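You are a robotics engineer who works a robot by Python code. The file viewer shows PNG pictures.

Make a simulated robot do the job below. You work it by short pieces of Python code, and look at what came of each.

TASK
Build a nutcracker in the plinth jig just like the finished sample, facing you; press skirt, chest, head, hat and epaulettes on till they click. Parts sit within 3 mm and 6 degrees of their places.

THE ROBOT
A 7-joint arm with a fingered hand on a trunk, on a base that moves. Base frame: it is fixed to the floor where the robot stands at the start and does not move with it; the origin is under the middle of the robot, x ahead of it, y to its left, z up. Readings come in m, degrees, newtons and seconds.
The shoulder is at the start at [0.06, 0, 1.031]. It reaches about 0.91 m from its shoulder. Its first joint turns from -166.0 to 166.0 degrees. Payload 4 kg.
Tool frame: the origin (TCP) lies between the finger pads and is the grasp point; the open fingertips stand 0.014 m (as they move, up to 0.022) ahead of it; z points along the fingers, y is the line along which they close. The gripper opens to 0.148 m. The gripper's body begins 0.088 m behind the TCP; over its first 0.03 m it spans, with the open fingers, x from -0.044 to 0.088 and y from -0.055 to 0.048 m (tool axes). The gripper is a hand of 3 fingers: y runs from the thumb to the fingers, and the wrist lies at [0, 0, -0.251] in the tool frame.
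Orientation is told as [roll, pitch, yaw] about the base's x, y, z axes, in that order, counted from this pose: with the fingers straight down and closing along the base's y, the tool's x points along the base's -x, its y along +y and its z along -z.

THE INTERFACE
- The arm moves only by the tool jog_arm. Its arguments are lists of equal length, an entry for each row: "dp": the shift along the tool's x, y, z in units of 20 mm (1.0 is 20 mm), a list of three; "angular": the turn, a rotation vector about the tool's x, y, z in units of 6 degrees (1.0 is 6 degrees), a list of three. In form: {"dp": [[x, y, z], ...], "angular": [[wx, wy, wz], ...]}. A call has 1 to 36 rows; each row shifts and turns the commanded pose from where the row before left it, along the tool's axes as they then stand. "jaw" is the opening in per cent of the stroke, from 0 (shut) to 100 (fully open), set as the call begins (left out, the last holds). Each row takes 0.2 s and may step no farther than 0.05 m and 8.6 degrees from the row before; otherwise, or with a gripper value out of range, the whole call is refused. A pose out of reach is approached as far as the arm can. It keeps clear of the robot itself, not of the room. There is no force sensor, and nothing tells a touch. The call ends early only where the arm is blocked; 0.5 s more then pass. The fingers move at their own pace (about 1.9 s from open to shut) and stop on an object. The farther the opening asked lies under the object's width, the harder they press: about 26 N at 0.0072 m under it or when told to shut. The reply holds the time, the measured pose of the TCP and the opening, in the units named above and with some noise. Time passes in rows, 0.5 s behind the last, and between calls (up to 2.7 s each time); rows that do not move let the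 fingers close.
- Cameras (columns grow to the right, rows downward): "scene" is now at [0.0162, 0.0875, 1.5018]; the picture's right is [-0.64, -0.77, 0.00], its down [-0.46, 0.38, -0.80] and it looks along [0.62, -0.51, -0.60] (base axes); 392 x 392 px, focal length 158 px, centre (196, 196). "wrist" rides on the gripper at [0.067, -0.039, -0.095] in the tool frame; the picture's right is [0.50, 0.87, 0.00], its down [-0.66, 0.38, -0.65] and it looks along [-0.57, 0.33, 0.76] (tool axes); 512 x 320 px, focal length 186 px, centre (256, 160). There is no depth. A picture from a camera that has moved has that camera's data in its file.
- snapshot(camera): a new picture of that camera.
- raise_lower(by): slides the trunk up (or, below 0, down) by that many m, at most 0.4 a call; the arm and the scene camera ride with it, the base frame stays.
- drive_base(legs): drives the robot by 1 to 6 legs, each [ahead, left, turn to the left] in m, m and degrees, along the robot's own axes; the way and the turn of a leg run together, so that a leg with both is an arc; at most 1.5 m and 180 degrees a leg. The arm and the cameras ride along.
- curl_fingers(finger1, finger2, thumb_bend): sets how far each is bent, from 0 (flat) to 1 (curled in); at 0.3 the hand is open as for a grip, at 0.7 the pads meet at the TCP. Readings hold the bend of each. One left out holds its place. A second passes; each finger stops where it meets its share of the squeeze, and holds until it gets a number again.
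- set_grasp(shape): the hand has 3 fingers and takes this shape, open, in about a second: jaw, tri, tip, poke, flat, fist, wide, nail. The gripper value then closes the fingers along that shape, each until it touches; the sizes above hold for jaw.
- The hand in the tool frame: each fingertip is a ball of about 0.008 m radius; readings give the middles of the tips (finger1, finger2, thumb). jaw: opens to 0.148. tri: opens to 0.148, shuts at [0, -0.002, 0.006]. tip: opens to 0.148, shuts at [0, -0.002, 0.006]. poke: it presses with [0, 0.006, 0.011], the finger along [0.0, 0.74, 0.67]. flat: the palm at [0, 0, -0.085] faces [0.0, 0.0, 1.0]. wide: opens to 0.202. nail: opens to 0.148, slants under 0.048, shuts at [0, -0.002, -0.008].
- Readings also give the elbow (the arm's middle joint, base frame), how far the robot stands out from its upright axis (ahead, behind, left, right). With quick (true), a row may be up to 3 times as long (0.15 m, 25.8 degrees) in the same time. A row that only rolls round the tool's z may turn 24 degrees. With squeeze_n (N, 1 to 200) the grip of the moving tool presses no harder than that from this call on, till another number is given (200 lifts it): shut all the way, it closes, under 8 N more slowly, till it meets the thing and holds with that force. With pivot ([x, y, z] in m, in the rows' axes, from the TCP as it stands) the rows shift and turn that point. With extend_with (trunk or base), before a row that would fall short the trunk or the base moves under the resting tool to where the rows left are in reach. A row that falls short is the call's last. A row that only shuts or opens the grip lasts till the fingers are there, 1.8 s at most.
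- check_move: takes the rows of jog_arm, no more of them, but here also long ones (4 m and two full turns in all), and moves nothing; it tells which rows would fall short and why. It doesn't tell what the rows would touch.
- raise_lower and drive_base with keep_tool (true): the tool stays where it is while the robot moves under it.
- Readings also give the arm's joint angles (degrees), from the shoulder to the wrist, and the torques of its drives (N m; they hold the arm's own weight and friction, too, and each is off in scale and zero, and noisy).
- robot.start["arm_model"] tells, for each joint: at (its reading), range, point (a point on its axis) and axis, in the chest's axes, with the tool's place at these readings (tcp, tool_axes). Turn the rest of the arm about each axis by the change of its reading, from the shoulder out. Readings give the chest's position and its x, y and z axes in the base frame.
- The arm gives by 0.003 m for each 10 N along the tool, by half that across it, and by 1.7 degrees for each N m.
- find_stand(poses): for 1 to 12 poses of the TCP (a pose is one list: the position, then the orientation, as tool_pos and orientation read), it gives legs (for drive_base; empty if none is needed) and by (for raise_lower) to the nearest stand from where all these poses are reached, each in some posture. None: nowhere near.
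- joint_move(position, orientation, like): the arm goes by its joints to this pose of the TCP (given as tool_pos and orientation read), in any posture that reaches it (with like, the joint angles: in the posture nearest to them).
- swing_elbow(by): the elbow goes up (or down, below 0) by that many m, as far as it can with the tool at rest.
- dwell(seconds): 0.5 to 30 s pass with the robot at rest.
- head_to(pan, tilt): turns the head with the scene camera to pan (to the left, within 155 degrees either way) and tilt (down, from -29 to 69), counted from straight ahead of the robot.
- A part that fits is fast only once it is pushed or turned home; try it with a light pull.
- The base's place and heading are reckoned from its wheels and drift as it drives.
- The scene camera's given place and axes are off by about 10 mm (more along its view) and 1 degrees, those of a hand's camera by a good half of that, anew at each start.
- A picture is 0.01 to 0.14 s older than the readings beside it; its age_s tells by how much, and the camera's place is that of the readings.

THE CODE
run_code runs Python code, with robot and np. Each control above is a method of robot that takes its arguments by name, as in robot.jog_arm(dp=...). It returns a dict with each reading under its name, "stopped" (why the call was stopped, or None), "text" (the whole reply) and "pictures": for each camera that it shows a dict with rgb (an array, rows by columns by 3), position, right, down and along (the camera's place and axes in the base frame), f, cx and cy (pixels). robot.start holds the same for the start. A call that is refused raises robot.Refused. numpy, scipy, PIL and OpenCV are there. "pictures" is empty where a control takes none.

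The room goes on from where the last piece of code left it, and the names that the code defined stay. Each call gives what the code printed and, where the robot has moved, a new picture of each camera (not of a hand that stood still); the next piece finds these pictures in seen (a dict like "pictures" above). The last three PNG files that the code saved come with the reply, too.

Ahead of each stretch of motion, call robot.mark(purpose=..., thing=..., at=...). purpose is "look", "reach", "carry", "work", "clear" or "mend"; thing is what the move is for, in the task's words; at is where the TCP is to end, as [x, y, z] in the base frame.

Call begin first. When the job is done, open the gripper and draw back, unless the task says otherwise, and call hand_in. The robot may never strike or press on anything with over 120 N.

Request:
begin()

```text
The code runs in /workdir/runs/start0.
time_s: 0.0
tool_pos: [0.1212, -0.2909, 1.1303]
orientation: [-0.1, -0.1, -0.1]
grip_width: 0.1478
shape: jaw
bend: [0.3, 0.3, 0.3]
fingertips: [[0.0718, 0.0406, 0.0052], [-0.0705, 0.0409, 0.0064], [0.0, -0.0818, 0.0059]]
joint angles: [-6.9, -30.8, -55.7, 105.1, -25.0, 93.1, -136.1]
joint torques: [-0.14, 5.16, 2.12, -6.04, -0.09, 0.01, -0.03]
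elbow: [-0.0891, -0.0488, 1.3329]
trunk travel left (down, up): [-0.466, 0.124]
robot x, y, heading: [-0.0052, -0.0023, -0.1]
stands out: [0.261, 0.285, 0.339, 0.382]
chest position: [0.0002, -0.0001, 1.0312]
chest axes: [[1.0, 0.0, 0.0001], [0.0, 1.0, 0.0], [-0.0001, 0.0, 1.0]]
head pan, tilt: [-39.8, 36.6]
at 0 s; pictures: scene, wrist
```

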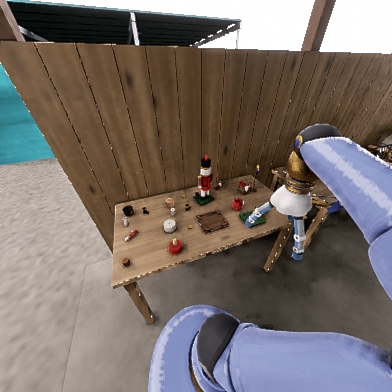

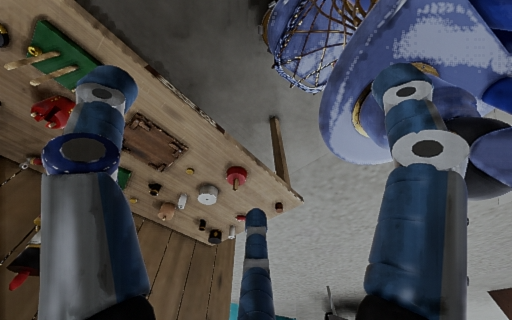

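```python
from PIL import Image
import json
s=robot.start
print({k:v for k,v in s.items() if k not in('pictures',)})
for k,p in s['pictures'].items():
    print(k,{a:b for a,b in p.items() if a!='rgb'}, p['rgb'].shape)
im=Image.fromarray(s['pictures']['scene']['rgb'])
im.crop((100,140,300,300)).resize((1400,1120),Image.BICUBIC).save('a.png')
Image.fromarray(s['pictures']['wrist']['rgb']).resize((1536,960),Image.BICUBIC).save('b.png')
```

```text
{'stopped': None, 'text': 'time_s: 0.0\ntool_pos: [0.1212, -0.2909, 1.1303]\norientation: [-0.1, -0.1, -0.1]\ngrip_width: 0.1478\nshape: jaw\nbend: [0.3, 0.3, 0.3]\nfingertips: [[0.0718, 0.0406, 0.0052], [-0.0705, 0.0409, 0.0064], [0.0, -0.0818, 0.0059]]\njoint angles: [-6.9, -30.8, -55.7, 105.1, -25.0, 93.1, -136.1]\njoint torques: [-0.14, 5.16, 2.12, -6.04, -0.09, 0.01, -0.03]\nelbow: [-0.0891, -0.0488, 1.3329]\ntrunk travel left (down, up): [-0.466, 0.124]\nrobot x, y, heading: [-0.0052, -0.0023, -0.1]\nstands out: [0.261, 0.285, 0.339, 0.382]\nchest position: [0.0002, -0.0001, 1.0312]\nchest axes: [[1.0, 0.0, 0.0001], [0.0, 1.0, 0.0], [-0.0001, 0.0, 1.0]]\nhead pan, tilt: [-39.8, 36.6]', 'time_s': 0.0, 'tool_pos': [0.1212, -0.2909, 1.1303], 'orientation': [-0.1, -0.1, -0.1], 'grip_width': 0.1478, 'shape': 'jaw', 'bend': [0.3, 0.3, 0.3], 'fingertips': [[0.0718, 0.0406, 0.0052], [-0.0705, 0.0409, 0.0064], [0.0, -0.0818, 0.0059]], 'joint angles': [-6.9, -30.8, -55.7, 105.1, -25.0, 93.1, -136.1], 'joint torques': [-0.14, 5.16, 2.12, -6.04, -0.09, 0.01, -0.03], 'elbow': [-0.0891, -0.0488, 1.3329], 'trunk travel left (down, up)': [-0.466, 0.124], 'robot x, y, heading': [-0.0052, -0.0023, -0.1], 'stands out': [0.261, 0.285, 0.339, 0.382], 'chest position': [0.0002, -0.0001, 1.0312], 'chest axes': [[1.0, 0.0, 0.0001], [0.0, 1.0, 0.0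], [-0.0001, 0.0, 1.0]], 'head pan, tilt': [-39.8, 36.6], 'arm_model': {'at': [-6.88, -30.78, -55.72, 105.13, -25.05, 93.1, -136.12], 'range': [[-164.0, 164.0], [-84.0, 118.0], [-147.0, 147.0], [2.0, 147.0], [-164.0, 164.0], [-115.0, 115.0], [-172.0, 172.0]], 'point': [[0.0601, 0.0, -0.1617], [0.0601, 0.0, 0.0002], [0.0088, -0.0062, 0.087], [-0.0897, -0.0485, 0.2999], [-0.0305, -0.1324, 0.3385], [0.1217, -0.2907, 0.3504], [0.1216, -0.2907, 0.2804]], 'axis': [[-0.0001, 0.0, -1.0], [-0.1198, 0.9928, 0.0], [-0.5079, -0.0613, 0.8592], [0.6374, 0.6442, 0.4228], [0.6919, -0.72, 0.0539], [0.721, 0.6929, 0.0], [-0.0001, 0.0001, -1.0]], 'slides': [False, False, False, False, False, False, False], 'tcp': [0.1216, -0.2907, 0.0997], 'tool_axes': [[-1.0, 0.0003, 0.0001], [0.0003, 1.0, 0.0001], [-0.0001, 0.0001, -1.0]]}}
scene {'position': array([0.0162, 0.0875, 1.5018]), 'right': array([-0.6398, -0.7686,  0.    ]), 'down': array([-0.458 ,  0.3813, -0.803 ]), 'along': array([ 0.6172, -0.5137, -0.596 ]), 'f': 157.8, 'cx': 196.0, 'cy': 196.0, 'age_s': 0.036} (392, 392, 3)
wrist {'position': array([ 0.0553, -0.3288,  1.2258]), 'right': array([-4.996e-01,  8.663e-01,  8.000e-04]), 'down': array([0.6555, 0.3775, 0.6541]), 'along': array([ 0.5663,  0.3274, -0.7564]), 'f': 186.3, 'cx': 256.0, 'cy': 160.0, 'age_s': 0.02} (320, 512, 3)
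at 0 s; pictures: a.png, b.png
```

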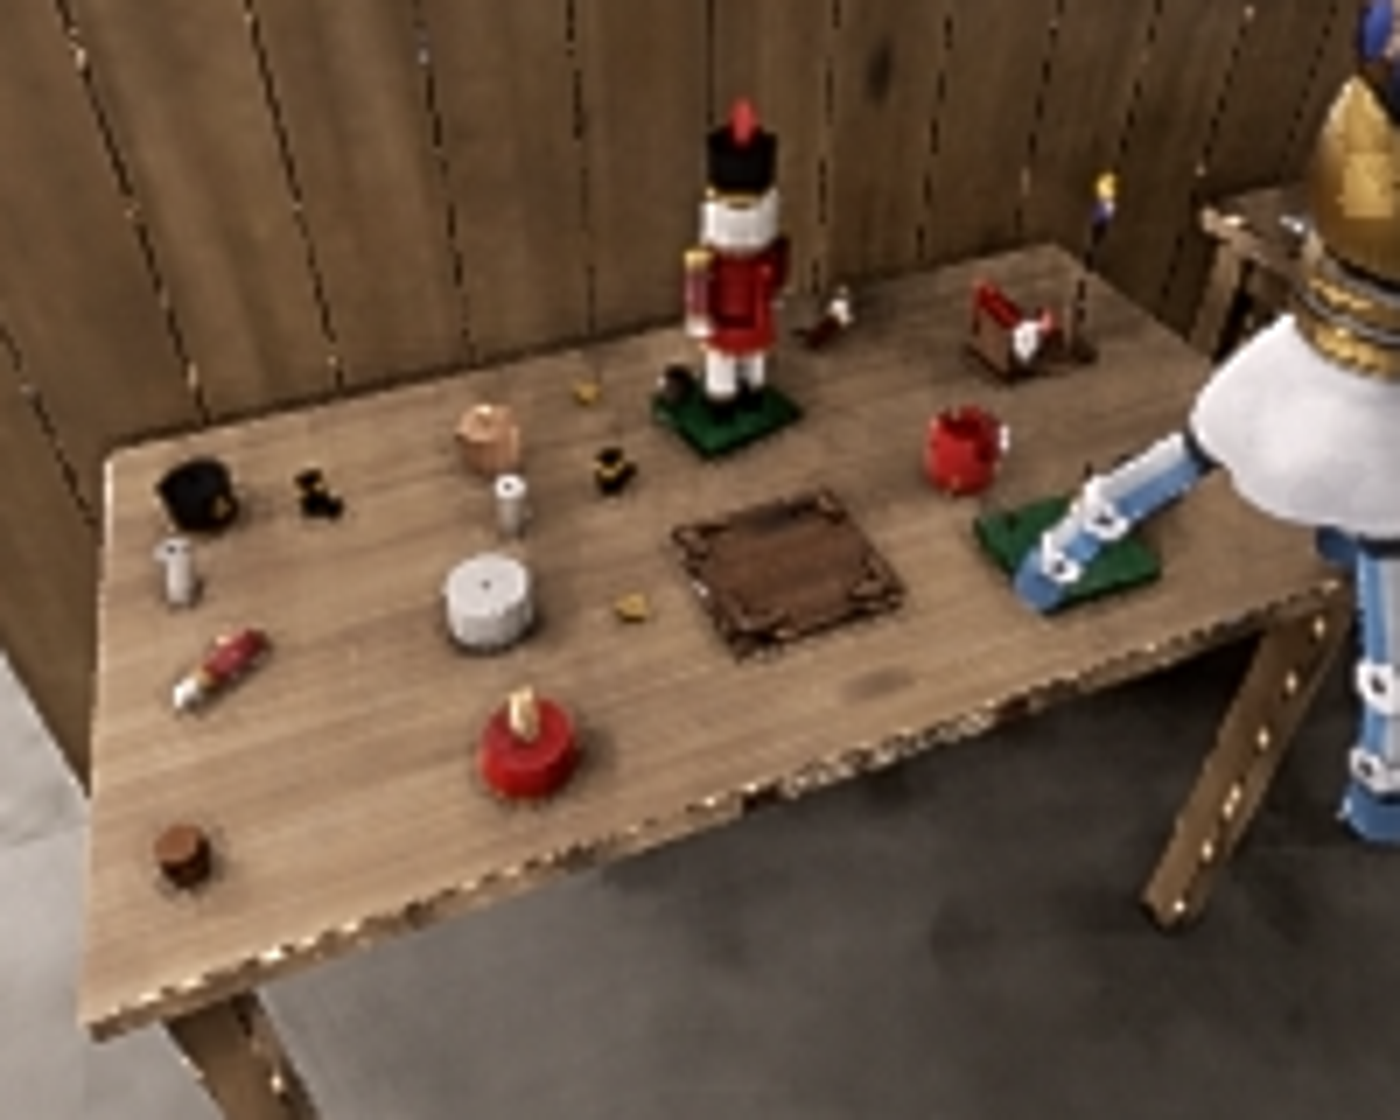

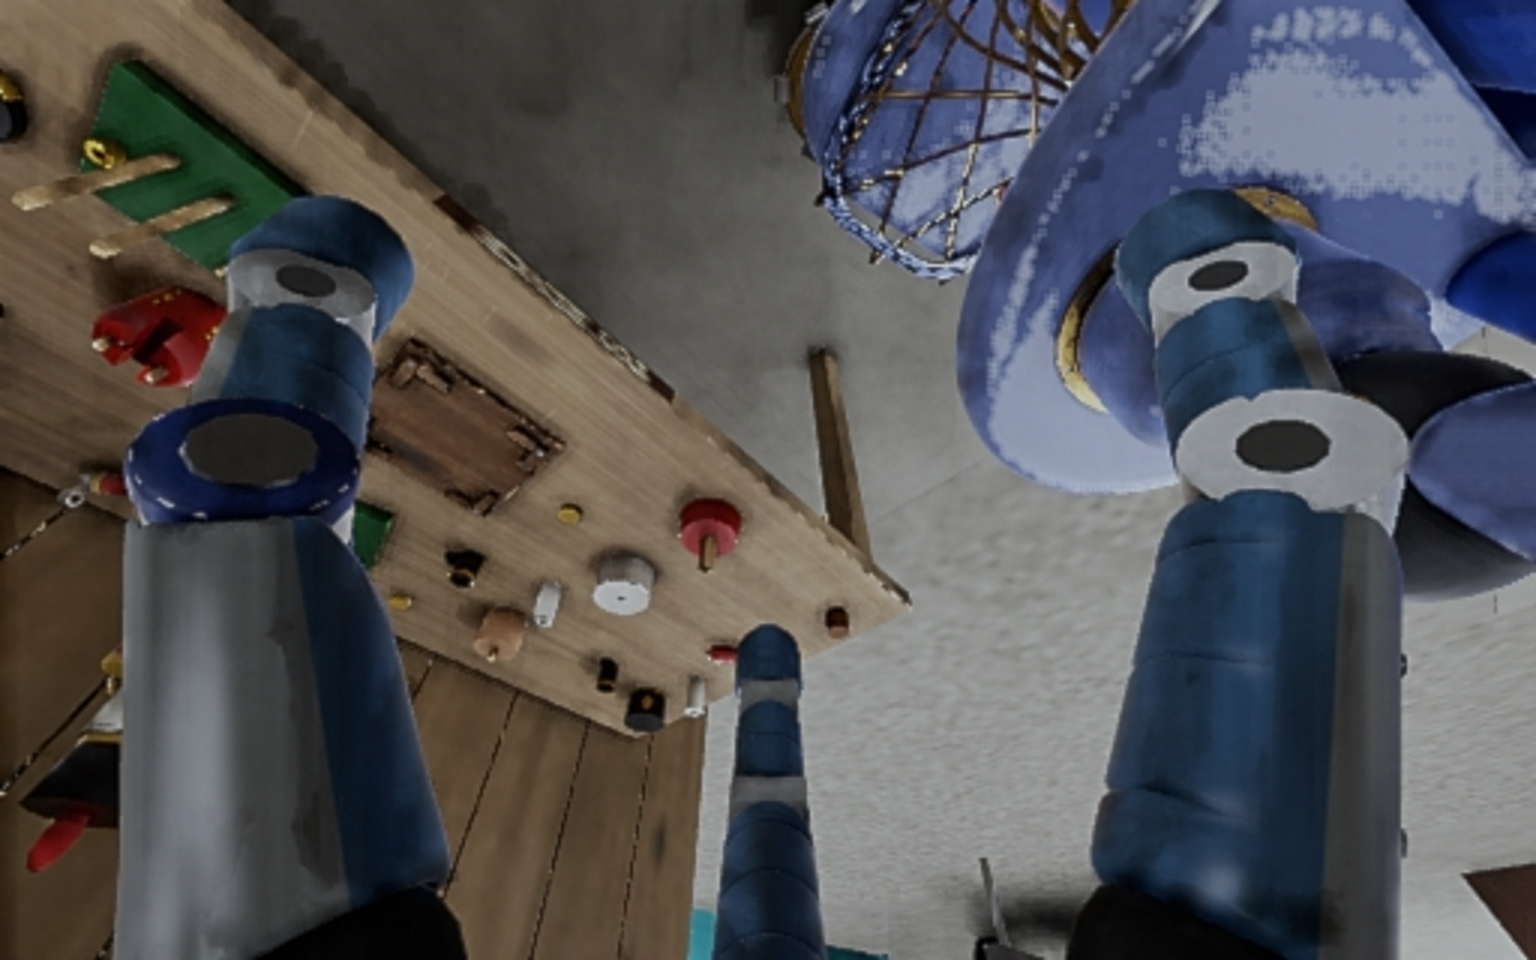

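```python
import cv2
from scipy.spatial.transform import Rotation as Rot
np.set_printoptions(precision=4,suppress=True,linewidth=150)
def ray(p,u,v):
    d=p['along']+p['right']*(u-p['cx'])/p['f']+p['down']*(v-p['cy'])/p['f']
    return np.array(p['position']),d/np.linalg.norm(d)
def onz(p,u,v,z):
    o,d=ray(p,u,v); return o+d*(z-o[2])/d[2]
def proj(p,X):
    X=np.asarray(X,float)-p['position']
    z=X@p['along']
    return np.stack([p['cx']+p['f']*(X@p['right'])/z,p['cy']+p['f']*(X@p['down'])/z],-1)
def tri(obs):
    A=np.zeros((3,3));b=np.zeros(3)
    for p,u,v in obs:
        o,d=ray(p,u,v);M=np.eye(3)-np.outer(d,d);A+=M;b+=M@o
    X=np.linalg.solve(A,b)
    return X,[np.round(proj(p,X)-[u,v],1) for p,u,v in obs]
S0=s['pictures']['scene'];W0=s['pictures']['wrist']
def sc(x,y): return (S0,100+x/7,140+y/7)
def wr(x,y): return (W0,x/3,y/3)
for n,a,b in [('corner',(90,1025),(910,600)),('yellow',(631,606),(570,513)),('white top',(487,583),(622,598)),('brown',(182,845),(836,628)),('peg',(522,692),(707,568)),('jigc',(737,657),(565,445)),('jigc2',(672,530),(485,514)),('jigc3',(905,598),(413,340)),('far corner',(108,455),(642,738))]:
    print(n,tri([sc(*a),wr(*b)]))
```

```text
corner (array([0.5138, 0.1668, 0.7405]), [array([0. , 0.2]), array([-0.1,  0.2])])
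yellow (array([ 0.5406, -0.3034,  0.7837]), [array([0. , 0.5]), array([-0.6,  0.6])])
white top (array([ 0.6163, -0.209 ,  0.8139]), [array([0. , 0.5]), array([-0.6,  0.7])])
brown (array([0.5695, 0.0748, 0.7841]), [array([-0., -0.]), array([ 0., -0.])])
peg (array([ 0.4818, -0.1582,  0.844 ]), [array([0.1, 0.5]), array([-0.5,  0.6])])
jigc (array([ 0.4404, -0.3346,  0.7904]), [array([-0. , -0.1]), array([ 0.1, -0.1])])
jigc2 (array([ 0.5831, -0.3846,  0.7906]), [array([0. , 0.7]), array([-1.1,  1. ])])
jigc3 (array([ 0.3839, -0.4739,  0.8077]), [array([0. , 0.3]), array([-0.5,  0.4])])
far corner (array([ 1.0501, -0.0221,  0.7715]), [array([-0.1,  0.9]), array([-0.8,  1.1])])
at 0 s; pictures: none, as the robot has not moved
```

```python
def snap(cam,n=1):
    ps=[]
    for i in range(n):
        r=robot.snapshot(camera=cam)
        ps.append(r['pictures'][cam])
    p=dict(ps[-1]); p['rgb']=np.mean([q['rgb'].astype(np.float32) for q in ps],0)
    for k in('position','right','down','along'): p[k]=np.mean([q[k] for q in ps],0)
    return p
def save(p,name,box=None,sc=4,gamma=1.0,grid=0):
    a=p['rgb'] if isinstance(p,dict) else p
    a=np.asarray(a,np.float32)
    if box is None: box=(0,0,a.shape[1],a.shape[0])
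    x0,y0,x1,y1=box
    a=a[y0:y1,x0:x1]
    a=cv2.resize(a,None,fx=sc,fy=sc,interpolation=cv2.INTER_CUBIC)
    a=255*(np.clip(a,0,255)/255)**gamma
    a=np.ascontiguousarray(a.astype(np.uint8))
    if grid:
        for x in range((x0//grid+1)*grid,x1,grid):
            X=int((x-x0)*sc); cv2.line(a,(X,0),(X,8),(0,255,255),1); cv2.putText(a,str(x),(X-12,20),0,0.4,(0,255,255),1)
        for y in range((y0//grid+1)*grid,y1,grid):
            Y=int((y-y0)*sc); cv2.line(a,(0,Y),(8,Y),(0,255,255),1); cv2.putText(a,str(y),(10,Y+4),0,0.4,(0,255,255),1)
    Image.fromarray(a).save(name)
    return a
for n,a in [('nl',(90,1025)),('fl',(108,455)),('fr',(1055,243)),('nr',(1345,580)),('jig',(790,572)),('sample',(728,412)),('plinth',(1068,550)),('cradle',(1030,355)),('arm2',(825,325)),('arm1',(220,672)),('hat',(200,510)),('brown',(183,865))]:
    print(n,onz(*sc(*a),0.775))
t0=robot.snapshot(camera='scene'); print(t0['text'])
P=snap('scene',8)
print(np.abs(P['rgb']-S0['rgb']).mean())
save(P,'a.png',(170,145,290,240),12,0.8)
Wv=snap('wrist',8)
save(Wv,'b.png',(0,0,256,300),5,0.7)
```

```text
nl [0.4923 0.163  0.775 ]
fl [ 1.0555 -0.0252  0.775 ]
fr [ 0.6975 -1.1519  0.775 ]
nr [ 0.1644 -0.8222  0.775 ]
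jig [ 0.4904 -0.4461  0.775 ]
sample [ 0.7024 -0.5622  0.775 ]
plinth [ 0.3457 -0.6637  0.775 ]
cradle [ 0.5592 -0.903   0.775 ]
arm2 [ 0.755  -0.7668  0.775 ]
arm1 [ 0.7097 -0.0057  0.775 ]
hat [ 0.9134 -0.0666  0.775 ]
brown [0.5609 0.0796 0.775 ]
taken
0.64635366
at 0 s; pictures: a.png, b.png
```

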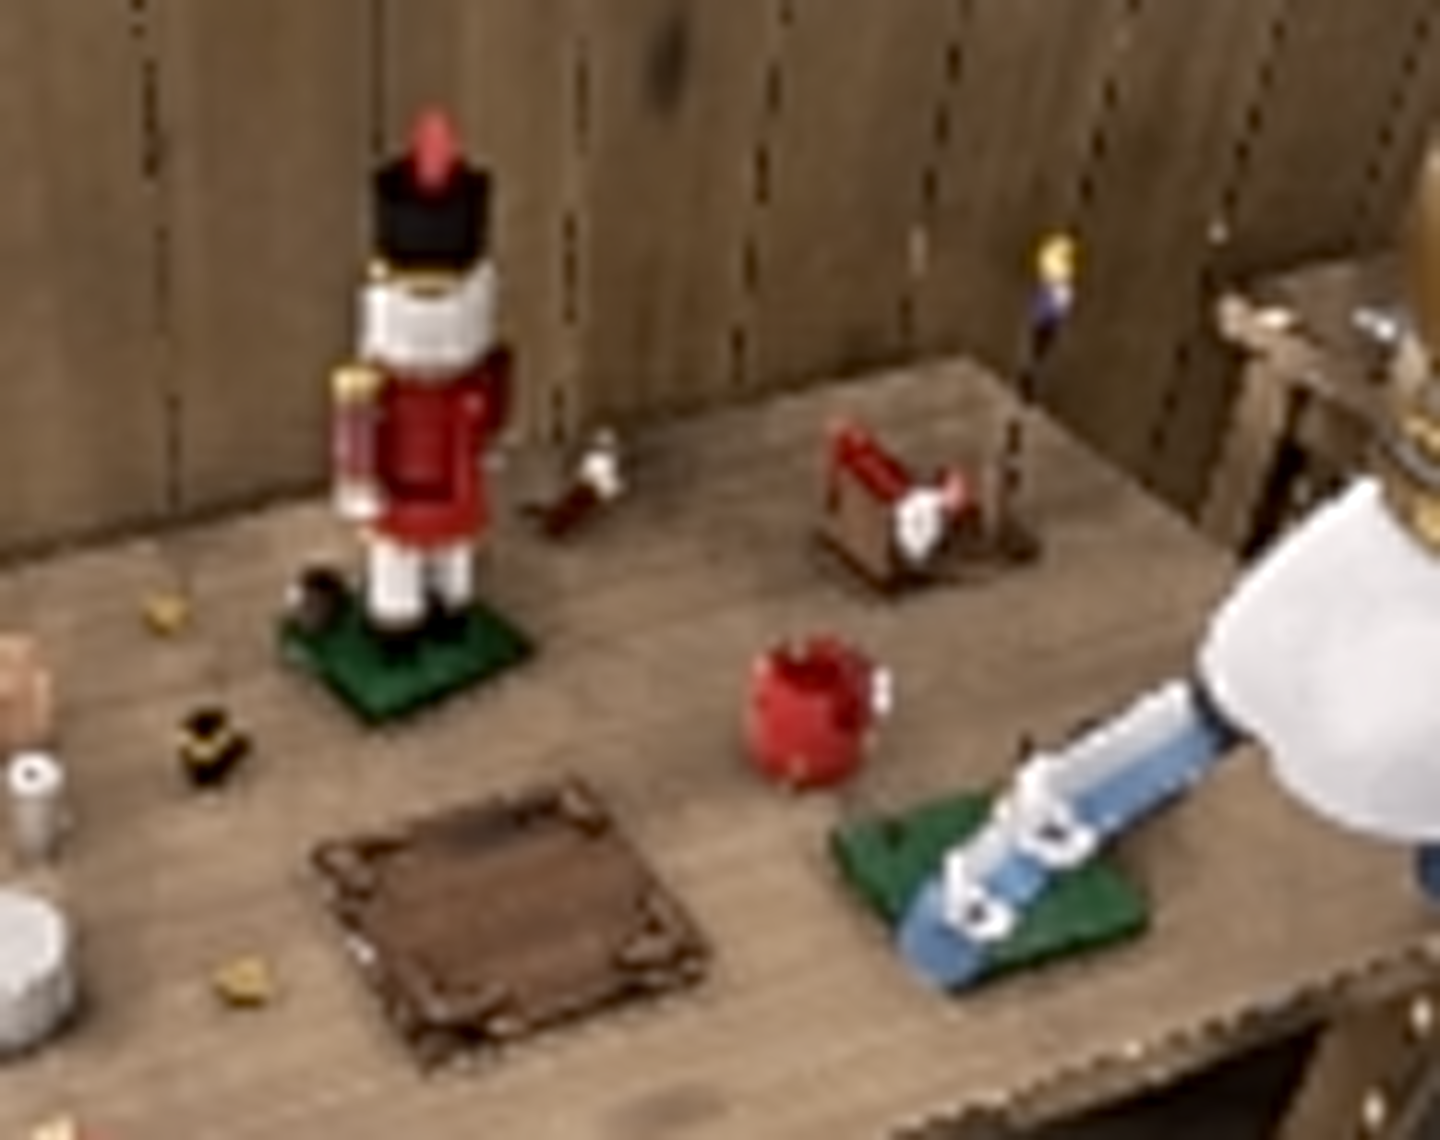

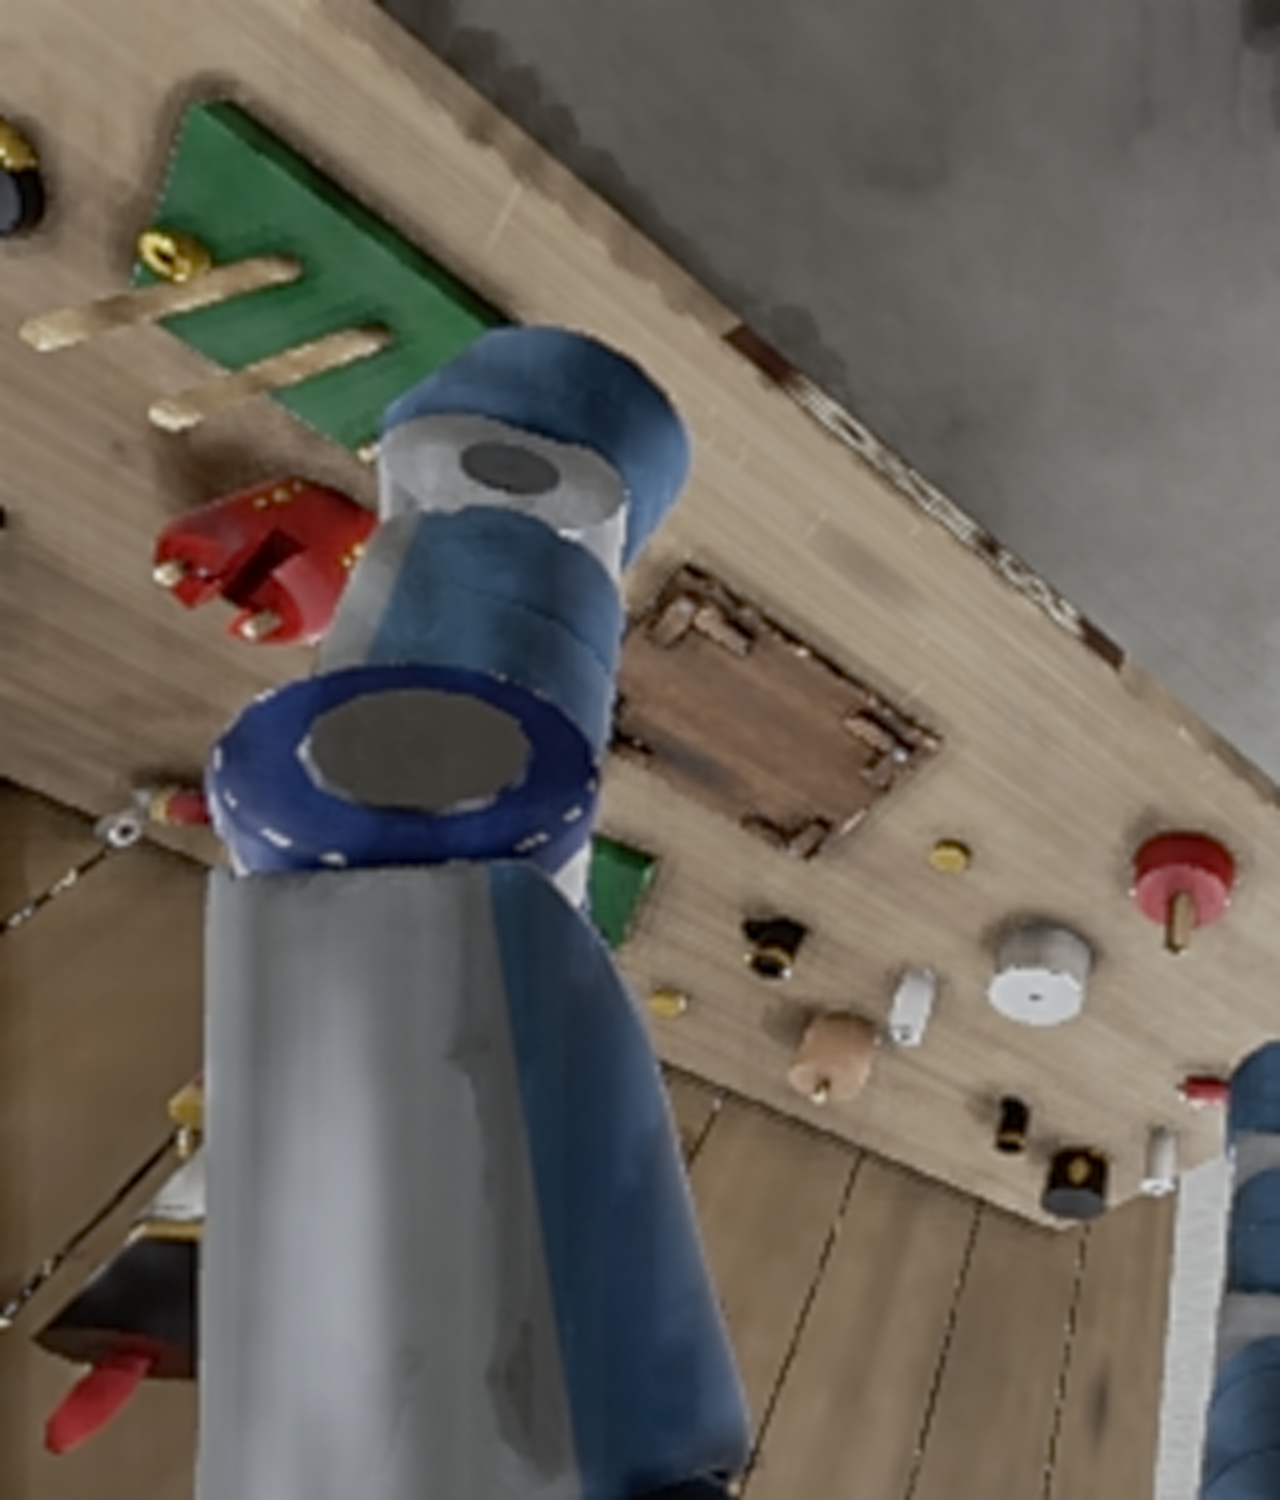

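```python
save(Wv,'b.png',(240,0,512,220),5,0.6,grid=20)
for u,v in [(320,115),(325,145),(345,163),(385,163),(335,70),(350,40),(375,0),(262,25),(272,65),(290,85),(315,93),(355,115),(370,140)]:
    o,d=ray(Wv,u,v)
    print((u,v),d,'y=0:',o+d*(0-o[1])/d[1] if d[1]>0.01 else None,'z=.1',o+d*(0.1-o[2])/d[2])
```

```text
(320, 115) [ 0.2179  0.4922 -0.8428] y=0: [0.2009 0.     0.6628] z=.1 [0.3464 0.3286 0.1   ]
(325, 145) [ 0.3071  0.5777 -0.7562] y=0: [0.2301 0.     0.7954] z=.1 [0.5125 0.5313 0.1   ]
(345, 163) [ 0.3051  0.6742 -0.6726] y=0: [0.2041 0.     0.8978] z=.1 [0.566  0.7998 0.1   ]
(385, 163) [ 0.1898  0.7672 -0.6127] y=0: [0.1366 0.     0.9632] z=.1 [0.4041 1.081  0.1   ]
(335, 70) [ 0.0318  0.431  -0.9018] y=0: [0.0795 0.     0.5379] z=.1 [0.095  0.2093 0.1   ]
(350, 40) [-0.0836  0.4035 -0.9112] y=0: [-0.0128  0.      0.4833] z=.1 [-0.048   0.1697  0.1   ]
(375, 0) [-0.2156  0.3799 -0.8995] y=0: [-0.1313  0.      0.4473] z=.1 [-0.2145  0.1467  0.1   ]
(262, 25) [ 0.0609  0.0662 -0.9959] y=0: [ 0.3578  0.     -3.7228] z=.1 [ 0.1241 -0.254   0.1   ]
(272, 65) [ 0.168   0.1859 -0.9681] y=0: [ 0.3524  0.     -0.4863] z=.1 [ 0.2507 -0.1126  0.1   ]
(290, 85) [ 0.1932  0.3051 -0.9325] y=0: [0.2635 0.     0.2207] z=.1 [0.2885 0.0395 0.1   ]
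(315, 93) [ 0.1554  0.4202 -0.894 ] y=0: [0.1769 0.     0.5263] z=.1 [0.251  0.2004 0.1   ]
(355, 115) [ 0.123   0.6016 -0.7893] y=0: [0.1226 0.     0.7944] z=.1 [0.2308 0.5292 0.1   ]
(370, 140) [ 0.1616  0.6939 -0.7017] y=0: [0.1319 0.     0.8933] z=.1 [0.3145 0.7845 0.1   ]
at 0 s; pictures: b.png
```

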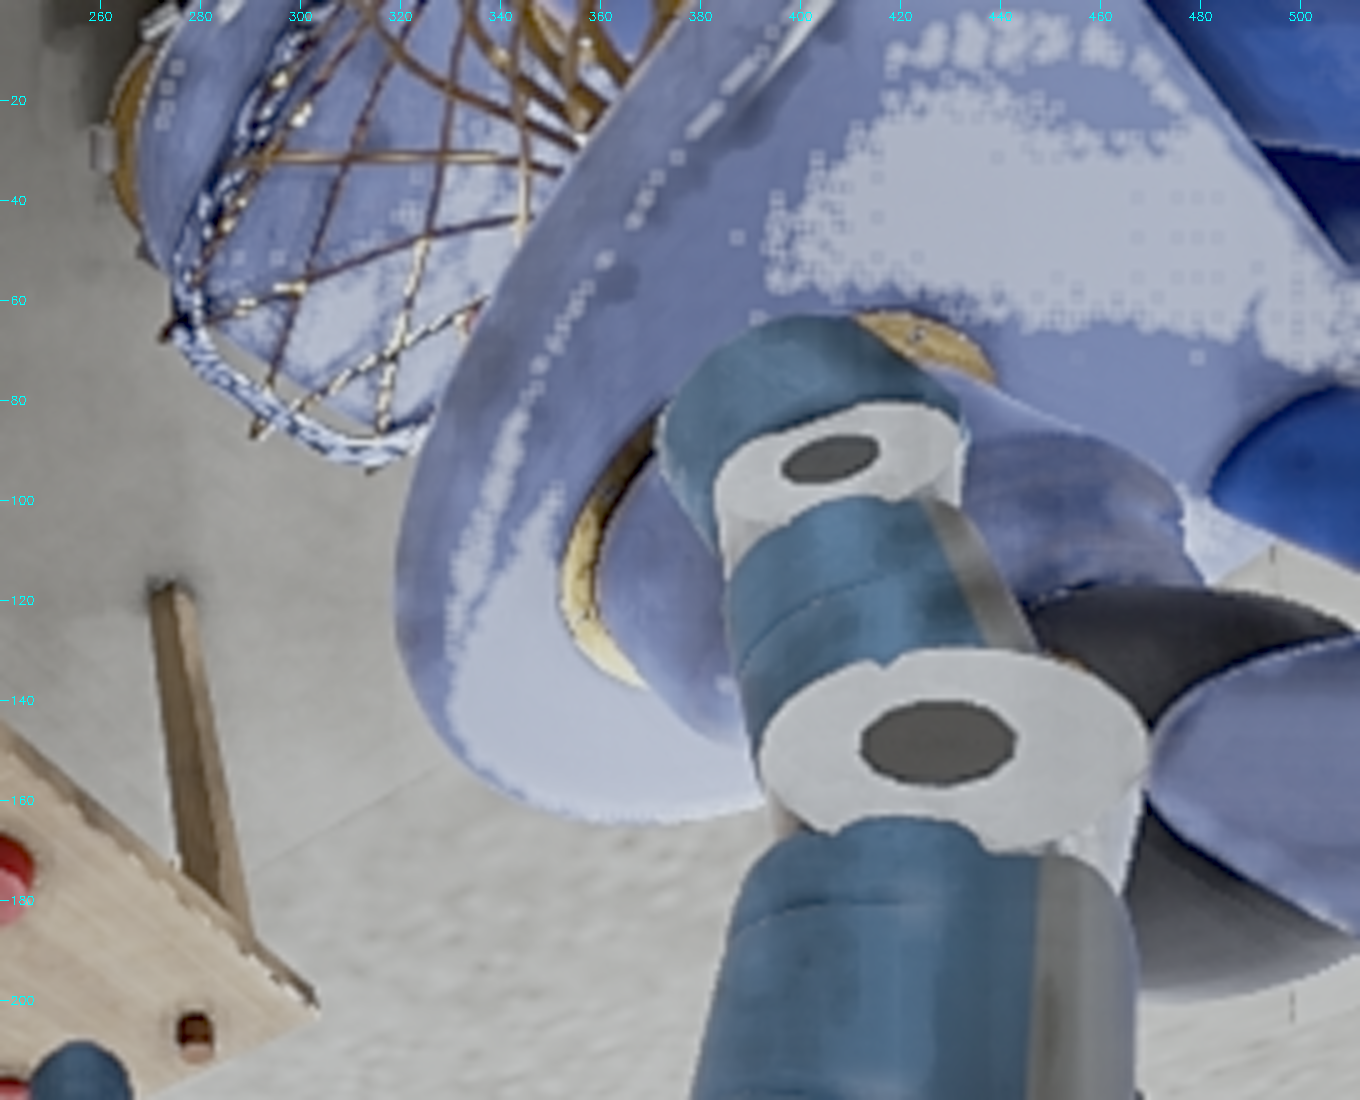

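```python
ang=np.radians(-18.3); TX=np.array([np.cos(ang),np.sin(ang),0]);TY=np.array([-np.sin(ang),np.cos(ang),0]);J0=np.array([0.49,-0.446,0])
def tf(X): d=X-J0; return np.array([d@TX,d@TY,X[2]])
L={'brown':(183,868),'arm1':(220,675),'leg2':(180,595),'hat':(205,510),'boot2':(318,505),'head':(492,460),'leg1':(513,525),'hair':(490,622),'skirt':(530,768),'ep1':(631,609),'ep2':(584,393),'boot1':(613,480),'sample':(728,418),'arm2':(825,328),'cradle':(1010,355),'staff':(1075,350),'chest':(960,470),'plinth':(1068,553),'nl':(90,1025),'fl':(108,455),'fr':(1055,243),'nr':(1345,580)}
for n,a in L.items(): print(n,tf(onz(*sc(*a),0.778)))
print(tf(np.array([0,0,0.])))
for u,v in [(0,35),(0,103)]: print(tf(onz(Wv,u,v,0.79)))
```

```text
brown [-0.1023  0.5207  0.778 ]
arm1 [0.0643 0.4867 0.778 ]
leg2 [0.1696 0.5142 0.778 ]
hat [0.2774 0.4882 0.778 ]
boot2 [0.2449 0.3862 0.778 ]
head [0.2493 0.2133 0.778 ]
leg1 [0.1488 0.2181 0.778 ]
hair [0.039  0.2675 0.778 ]
skirt [-0.1132  0.2745  0.778 ]
ep1 [0.0087 0.1498 0.778 ]
ep2 [0.3238 0.0914 0.778 ]
boot1 [0.1752 0.109  0.778 ]
sample [ 0.2251 -0.0377  0.778 ]
arm2 [ 0.3425 -0.2159  0.778 ]
cradle [ 0.2142 -0.3875  0.778 ]
staff [ 0.1952 -0.4637  0.778 ]
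chest [ 0.0621 -0.2202  0.778 ]
plinth [-0.0741 -0.247   0.778 ]
nl [-0.1908  0.578   0.778 ]
fl [0.4006 0.5762 0.778 ]
fr [ 0.4144 -0.6011  0.778 ]
nr [-0.1927 -0.4561  0.778 ]
[-0.6053  0.2696  0.    ]
[-0.0407 -0.3183  0.79  ]
[ 0.145  -0.2976  0.79  ]
at 0 s; pictures: none, as the robot has not moved
```

```python
robot.mark(purpose='reach',thing='plinth (stand at the table)',at=[0.125,-0.42,1.13])
r=robot.drive_base(legs=[[0.117,-0.086,-18.3]])
print(r['text'])
r=robot.head_to(pan=-15,tilt=48)
print(r['text'])
S1=snap('scene',6); W1=snap('wrist',4)
save(S1,'a.png',None,3.5,0.8,grid=20)
save(W1,'b.png',None,3,0.7,grid=20)
```

```text
time_s: 1.8
tool_pos: [0.126, -0.4175, 1.1309]
orientation: [-0.1, 0.1, -18.2]
grip_width: 0.1478
shape: jaw
bend: [0.3, 0.3, 0.3]
fingertips: [[0.0718, 0.0406, 0.0052], [-0.0705, 0.0409, 0.0064], [0.0, -0.0818, 0.0059]]
joint angles: [-6.9, -30.8, -55.7, 105.1, -25.0, 93.1, -136.1]
joint torques: [-0.08, 5.24, 2.27, -6.03, -0.09, -0.04, -0.04]
elbow: [0.0025, -0.123, 1.3324]
trunk travel left (down, up): [-0.466, 0.124]
robot x, y, heading: [0.0978, -0.1061, -18.4]
stands out: [0.261, 0.316, 0.34, 0.381]
chest position: [0.1026, -0.1028, 1.0316]
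chest axes: [[0.9501, -0.3119, 0.0002], [0.3119, 0.9501, -0.0001], [-0.0001, 0.0002, 1.0]]
head pan, tilt: [-39.8, 36.6]
time_s: 3.1
tool_pos: [0.1259, -0.4172, 1.1309]
orientation: [-0.1, 0.1, -18.2]
grip_width: 0.1478
shape: jaw
bend: [0.3, 0.3, 0.3]
fingertips: [[0.0718, 0.0406, 0.0052], [-0.0705, 0.0409, 0.0064], [0.0, -0.0818, 0.0059]]
joint angles: [-6.9, -30.8, -55.7, 105.1, -25.1, 93.1, -136.1]
joint torques: [-0.15, 5.17, 2.2, -6.05, -0.05, 0.03, -0.03]
elbow: [0.0025, -0.123, 1.3324]
trunk travel left (down, up): [-0.466, 0.124]
robot x, y, heading: [0.0976, -0.1058, -18.4]
stands out: [0.261, 0.316, 0.32, 0.382]
chest position: [0.1024, -0.1025, 1.0316]
chest axes: [[0.9502, -0.3116, 0.0001], [0.3116, 0.9502, 0.0], [-0.0001, 0.0, 1.0]]
head pan, tilt: [-15.0, 48.0]
at 3 s; pictures: scene, wrist, a.png, b.png
```

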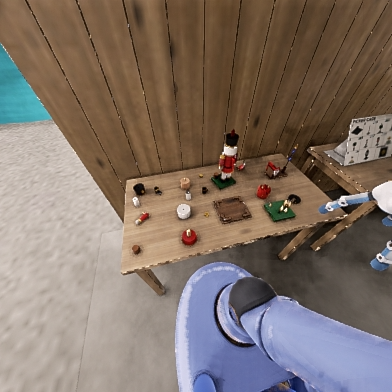

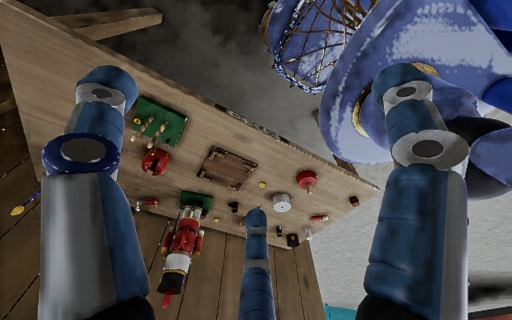

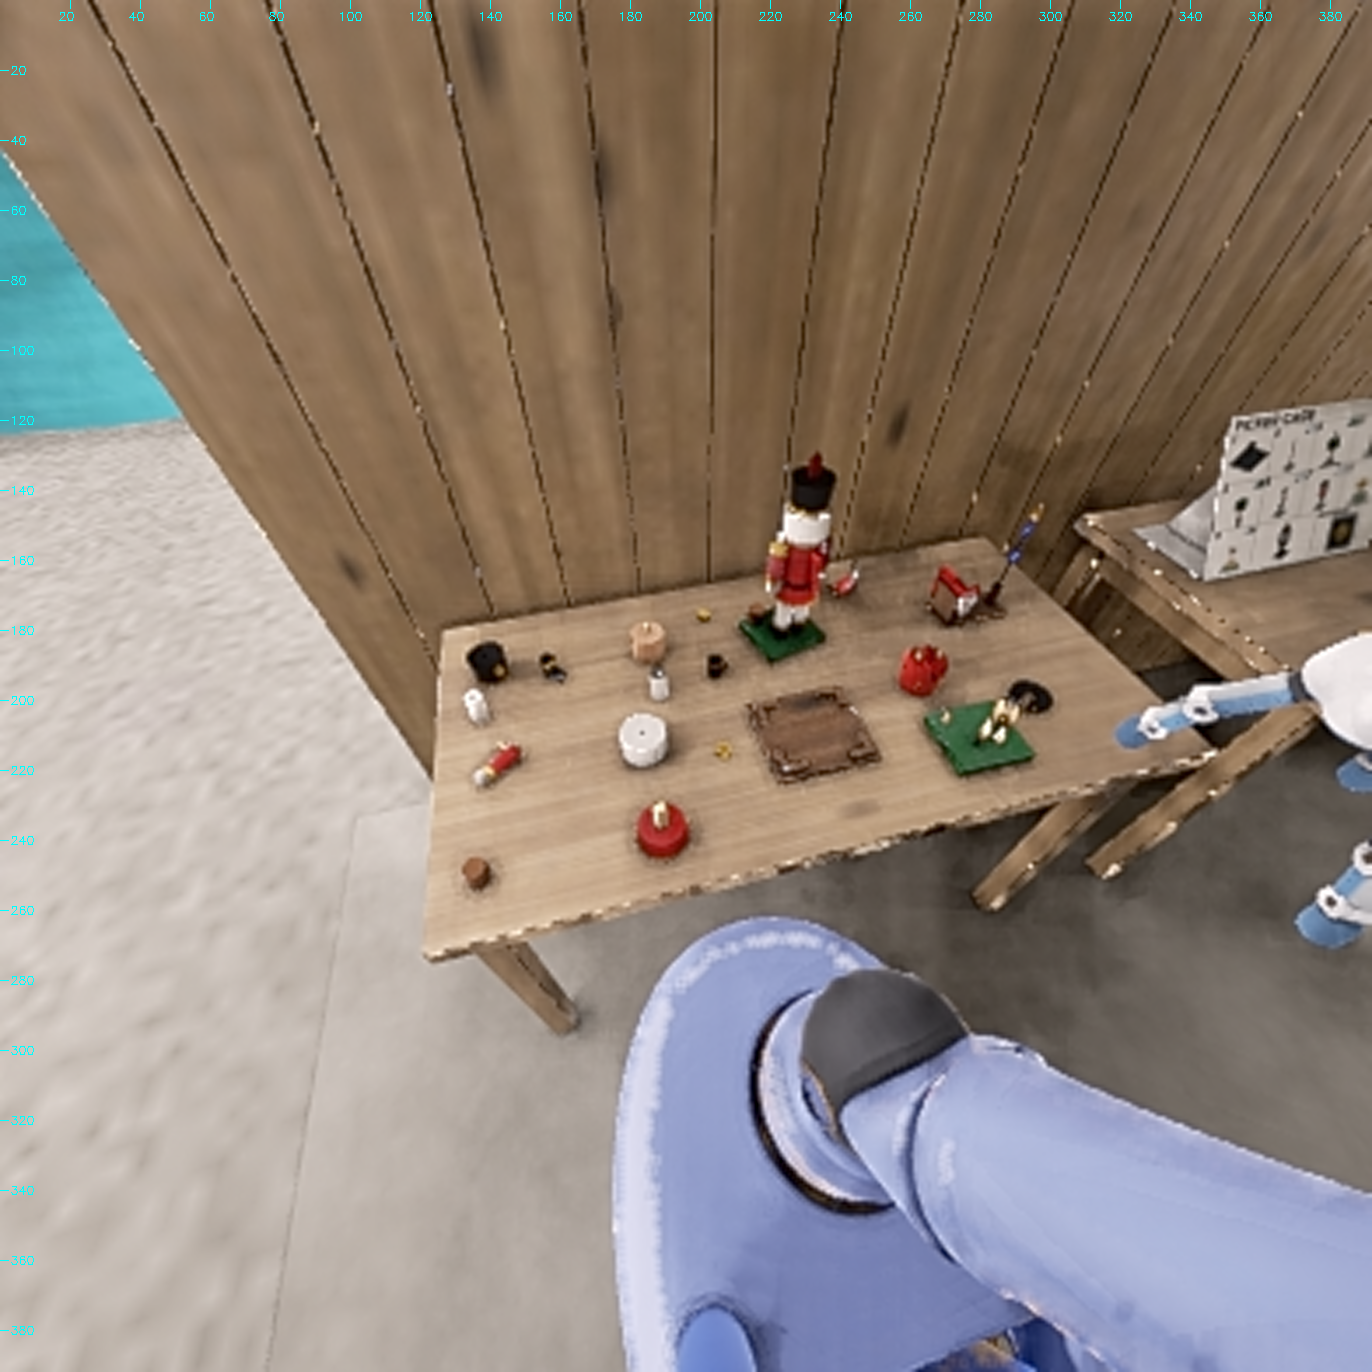

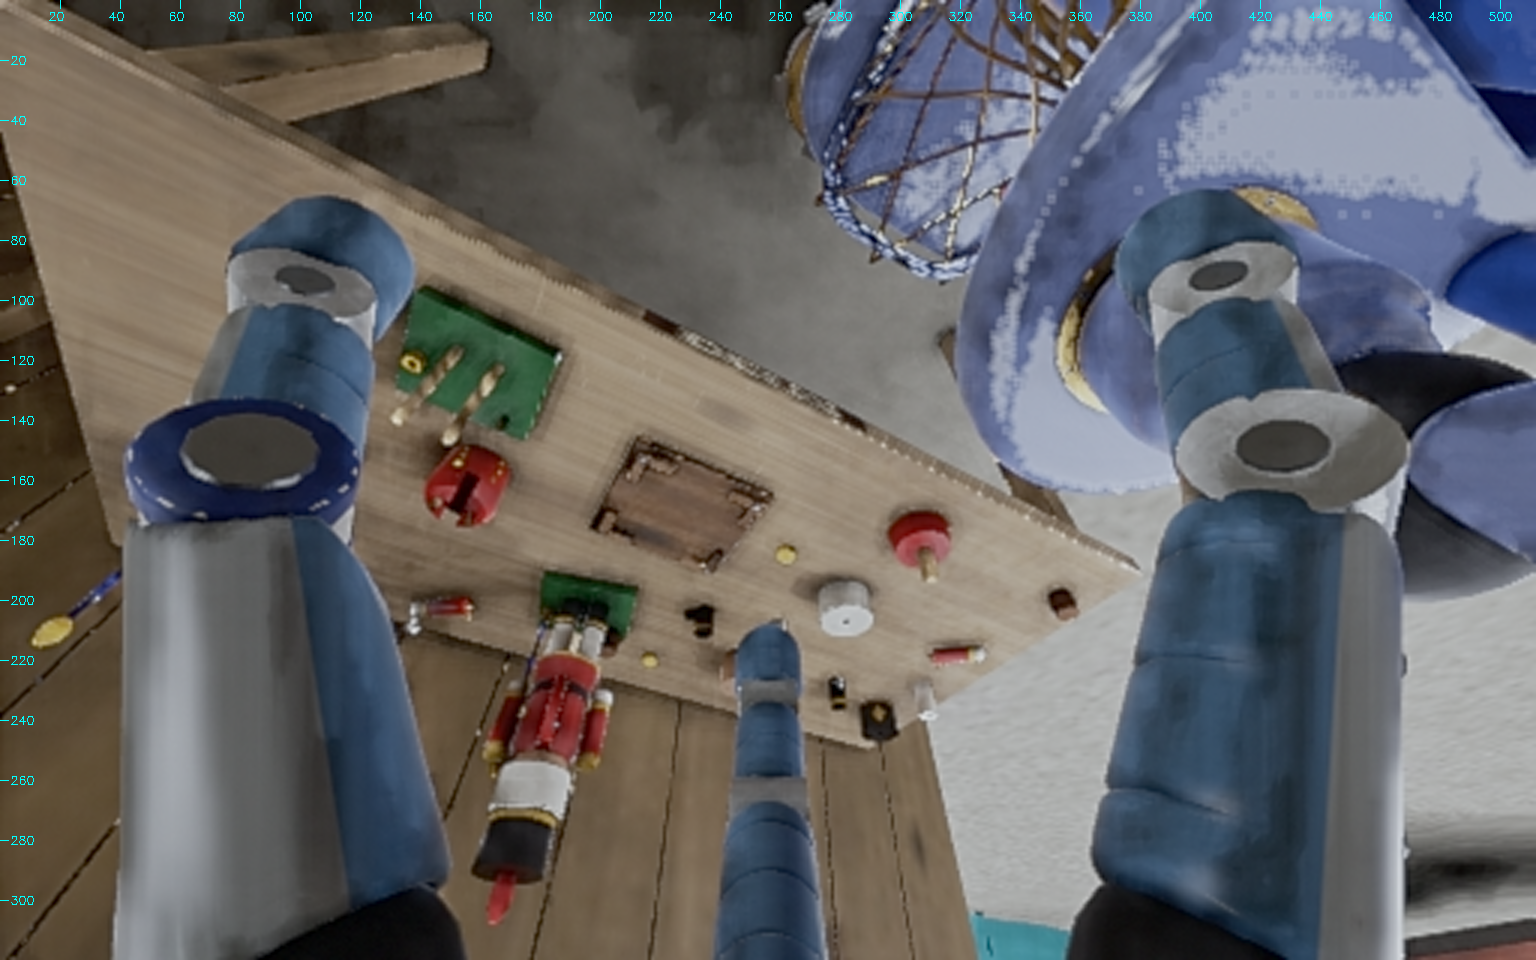

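```python
save(S1,'a.png',(320,105,392,175),16,0.9)
save(S1,'b.png',(200,125,320,230),11,0.7)
save(W1,'c.png',(120,80,280,320),6,0.6)
```

```text
at 3 s; pictures: a.png, b.png, c.png
```

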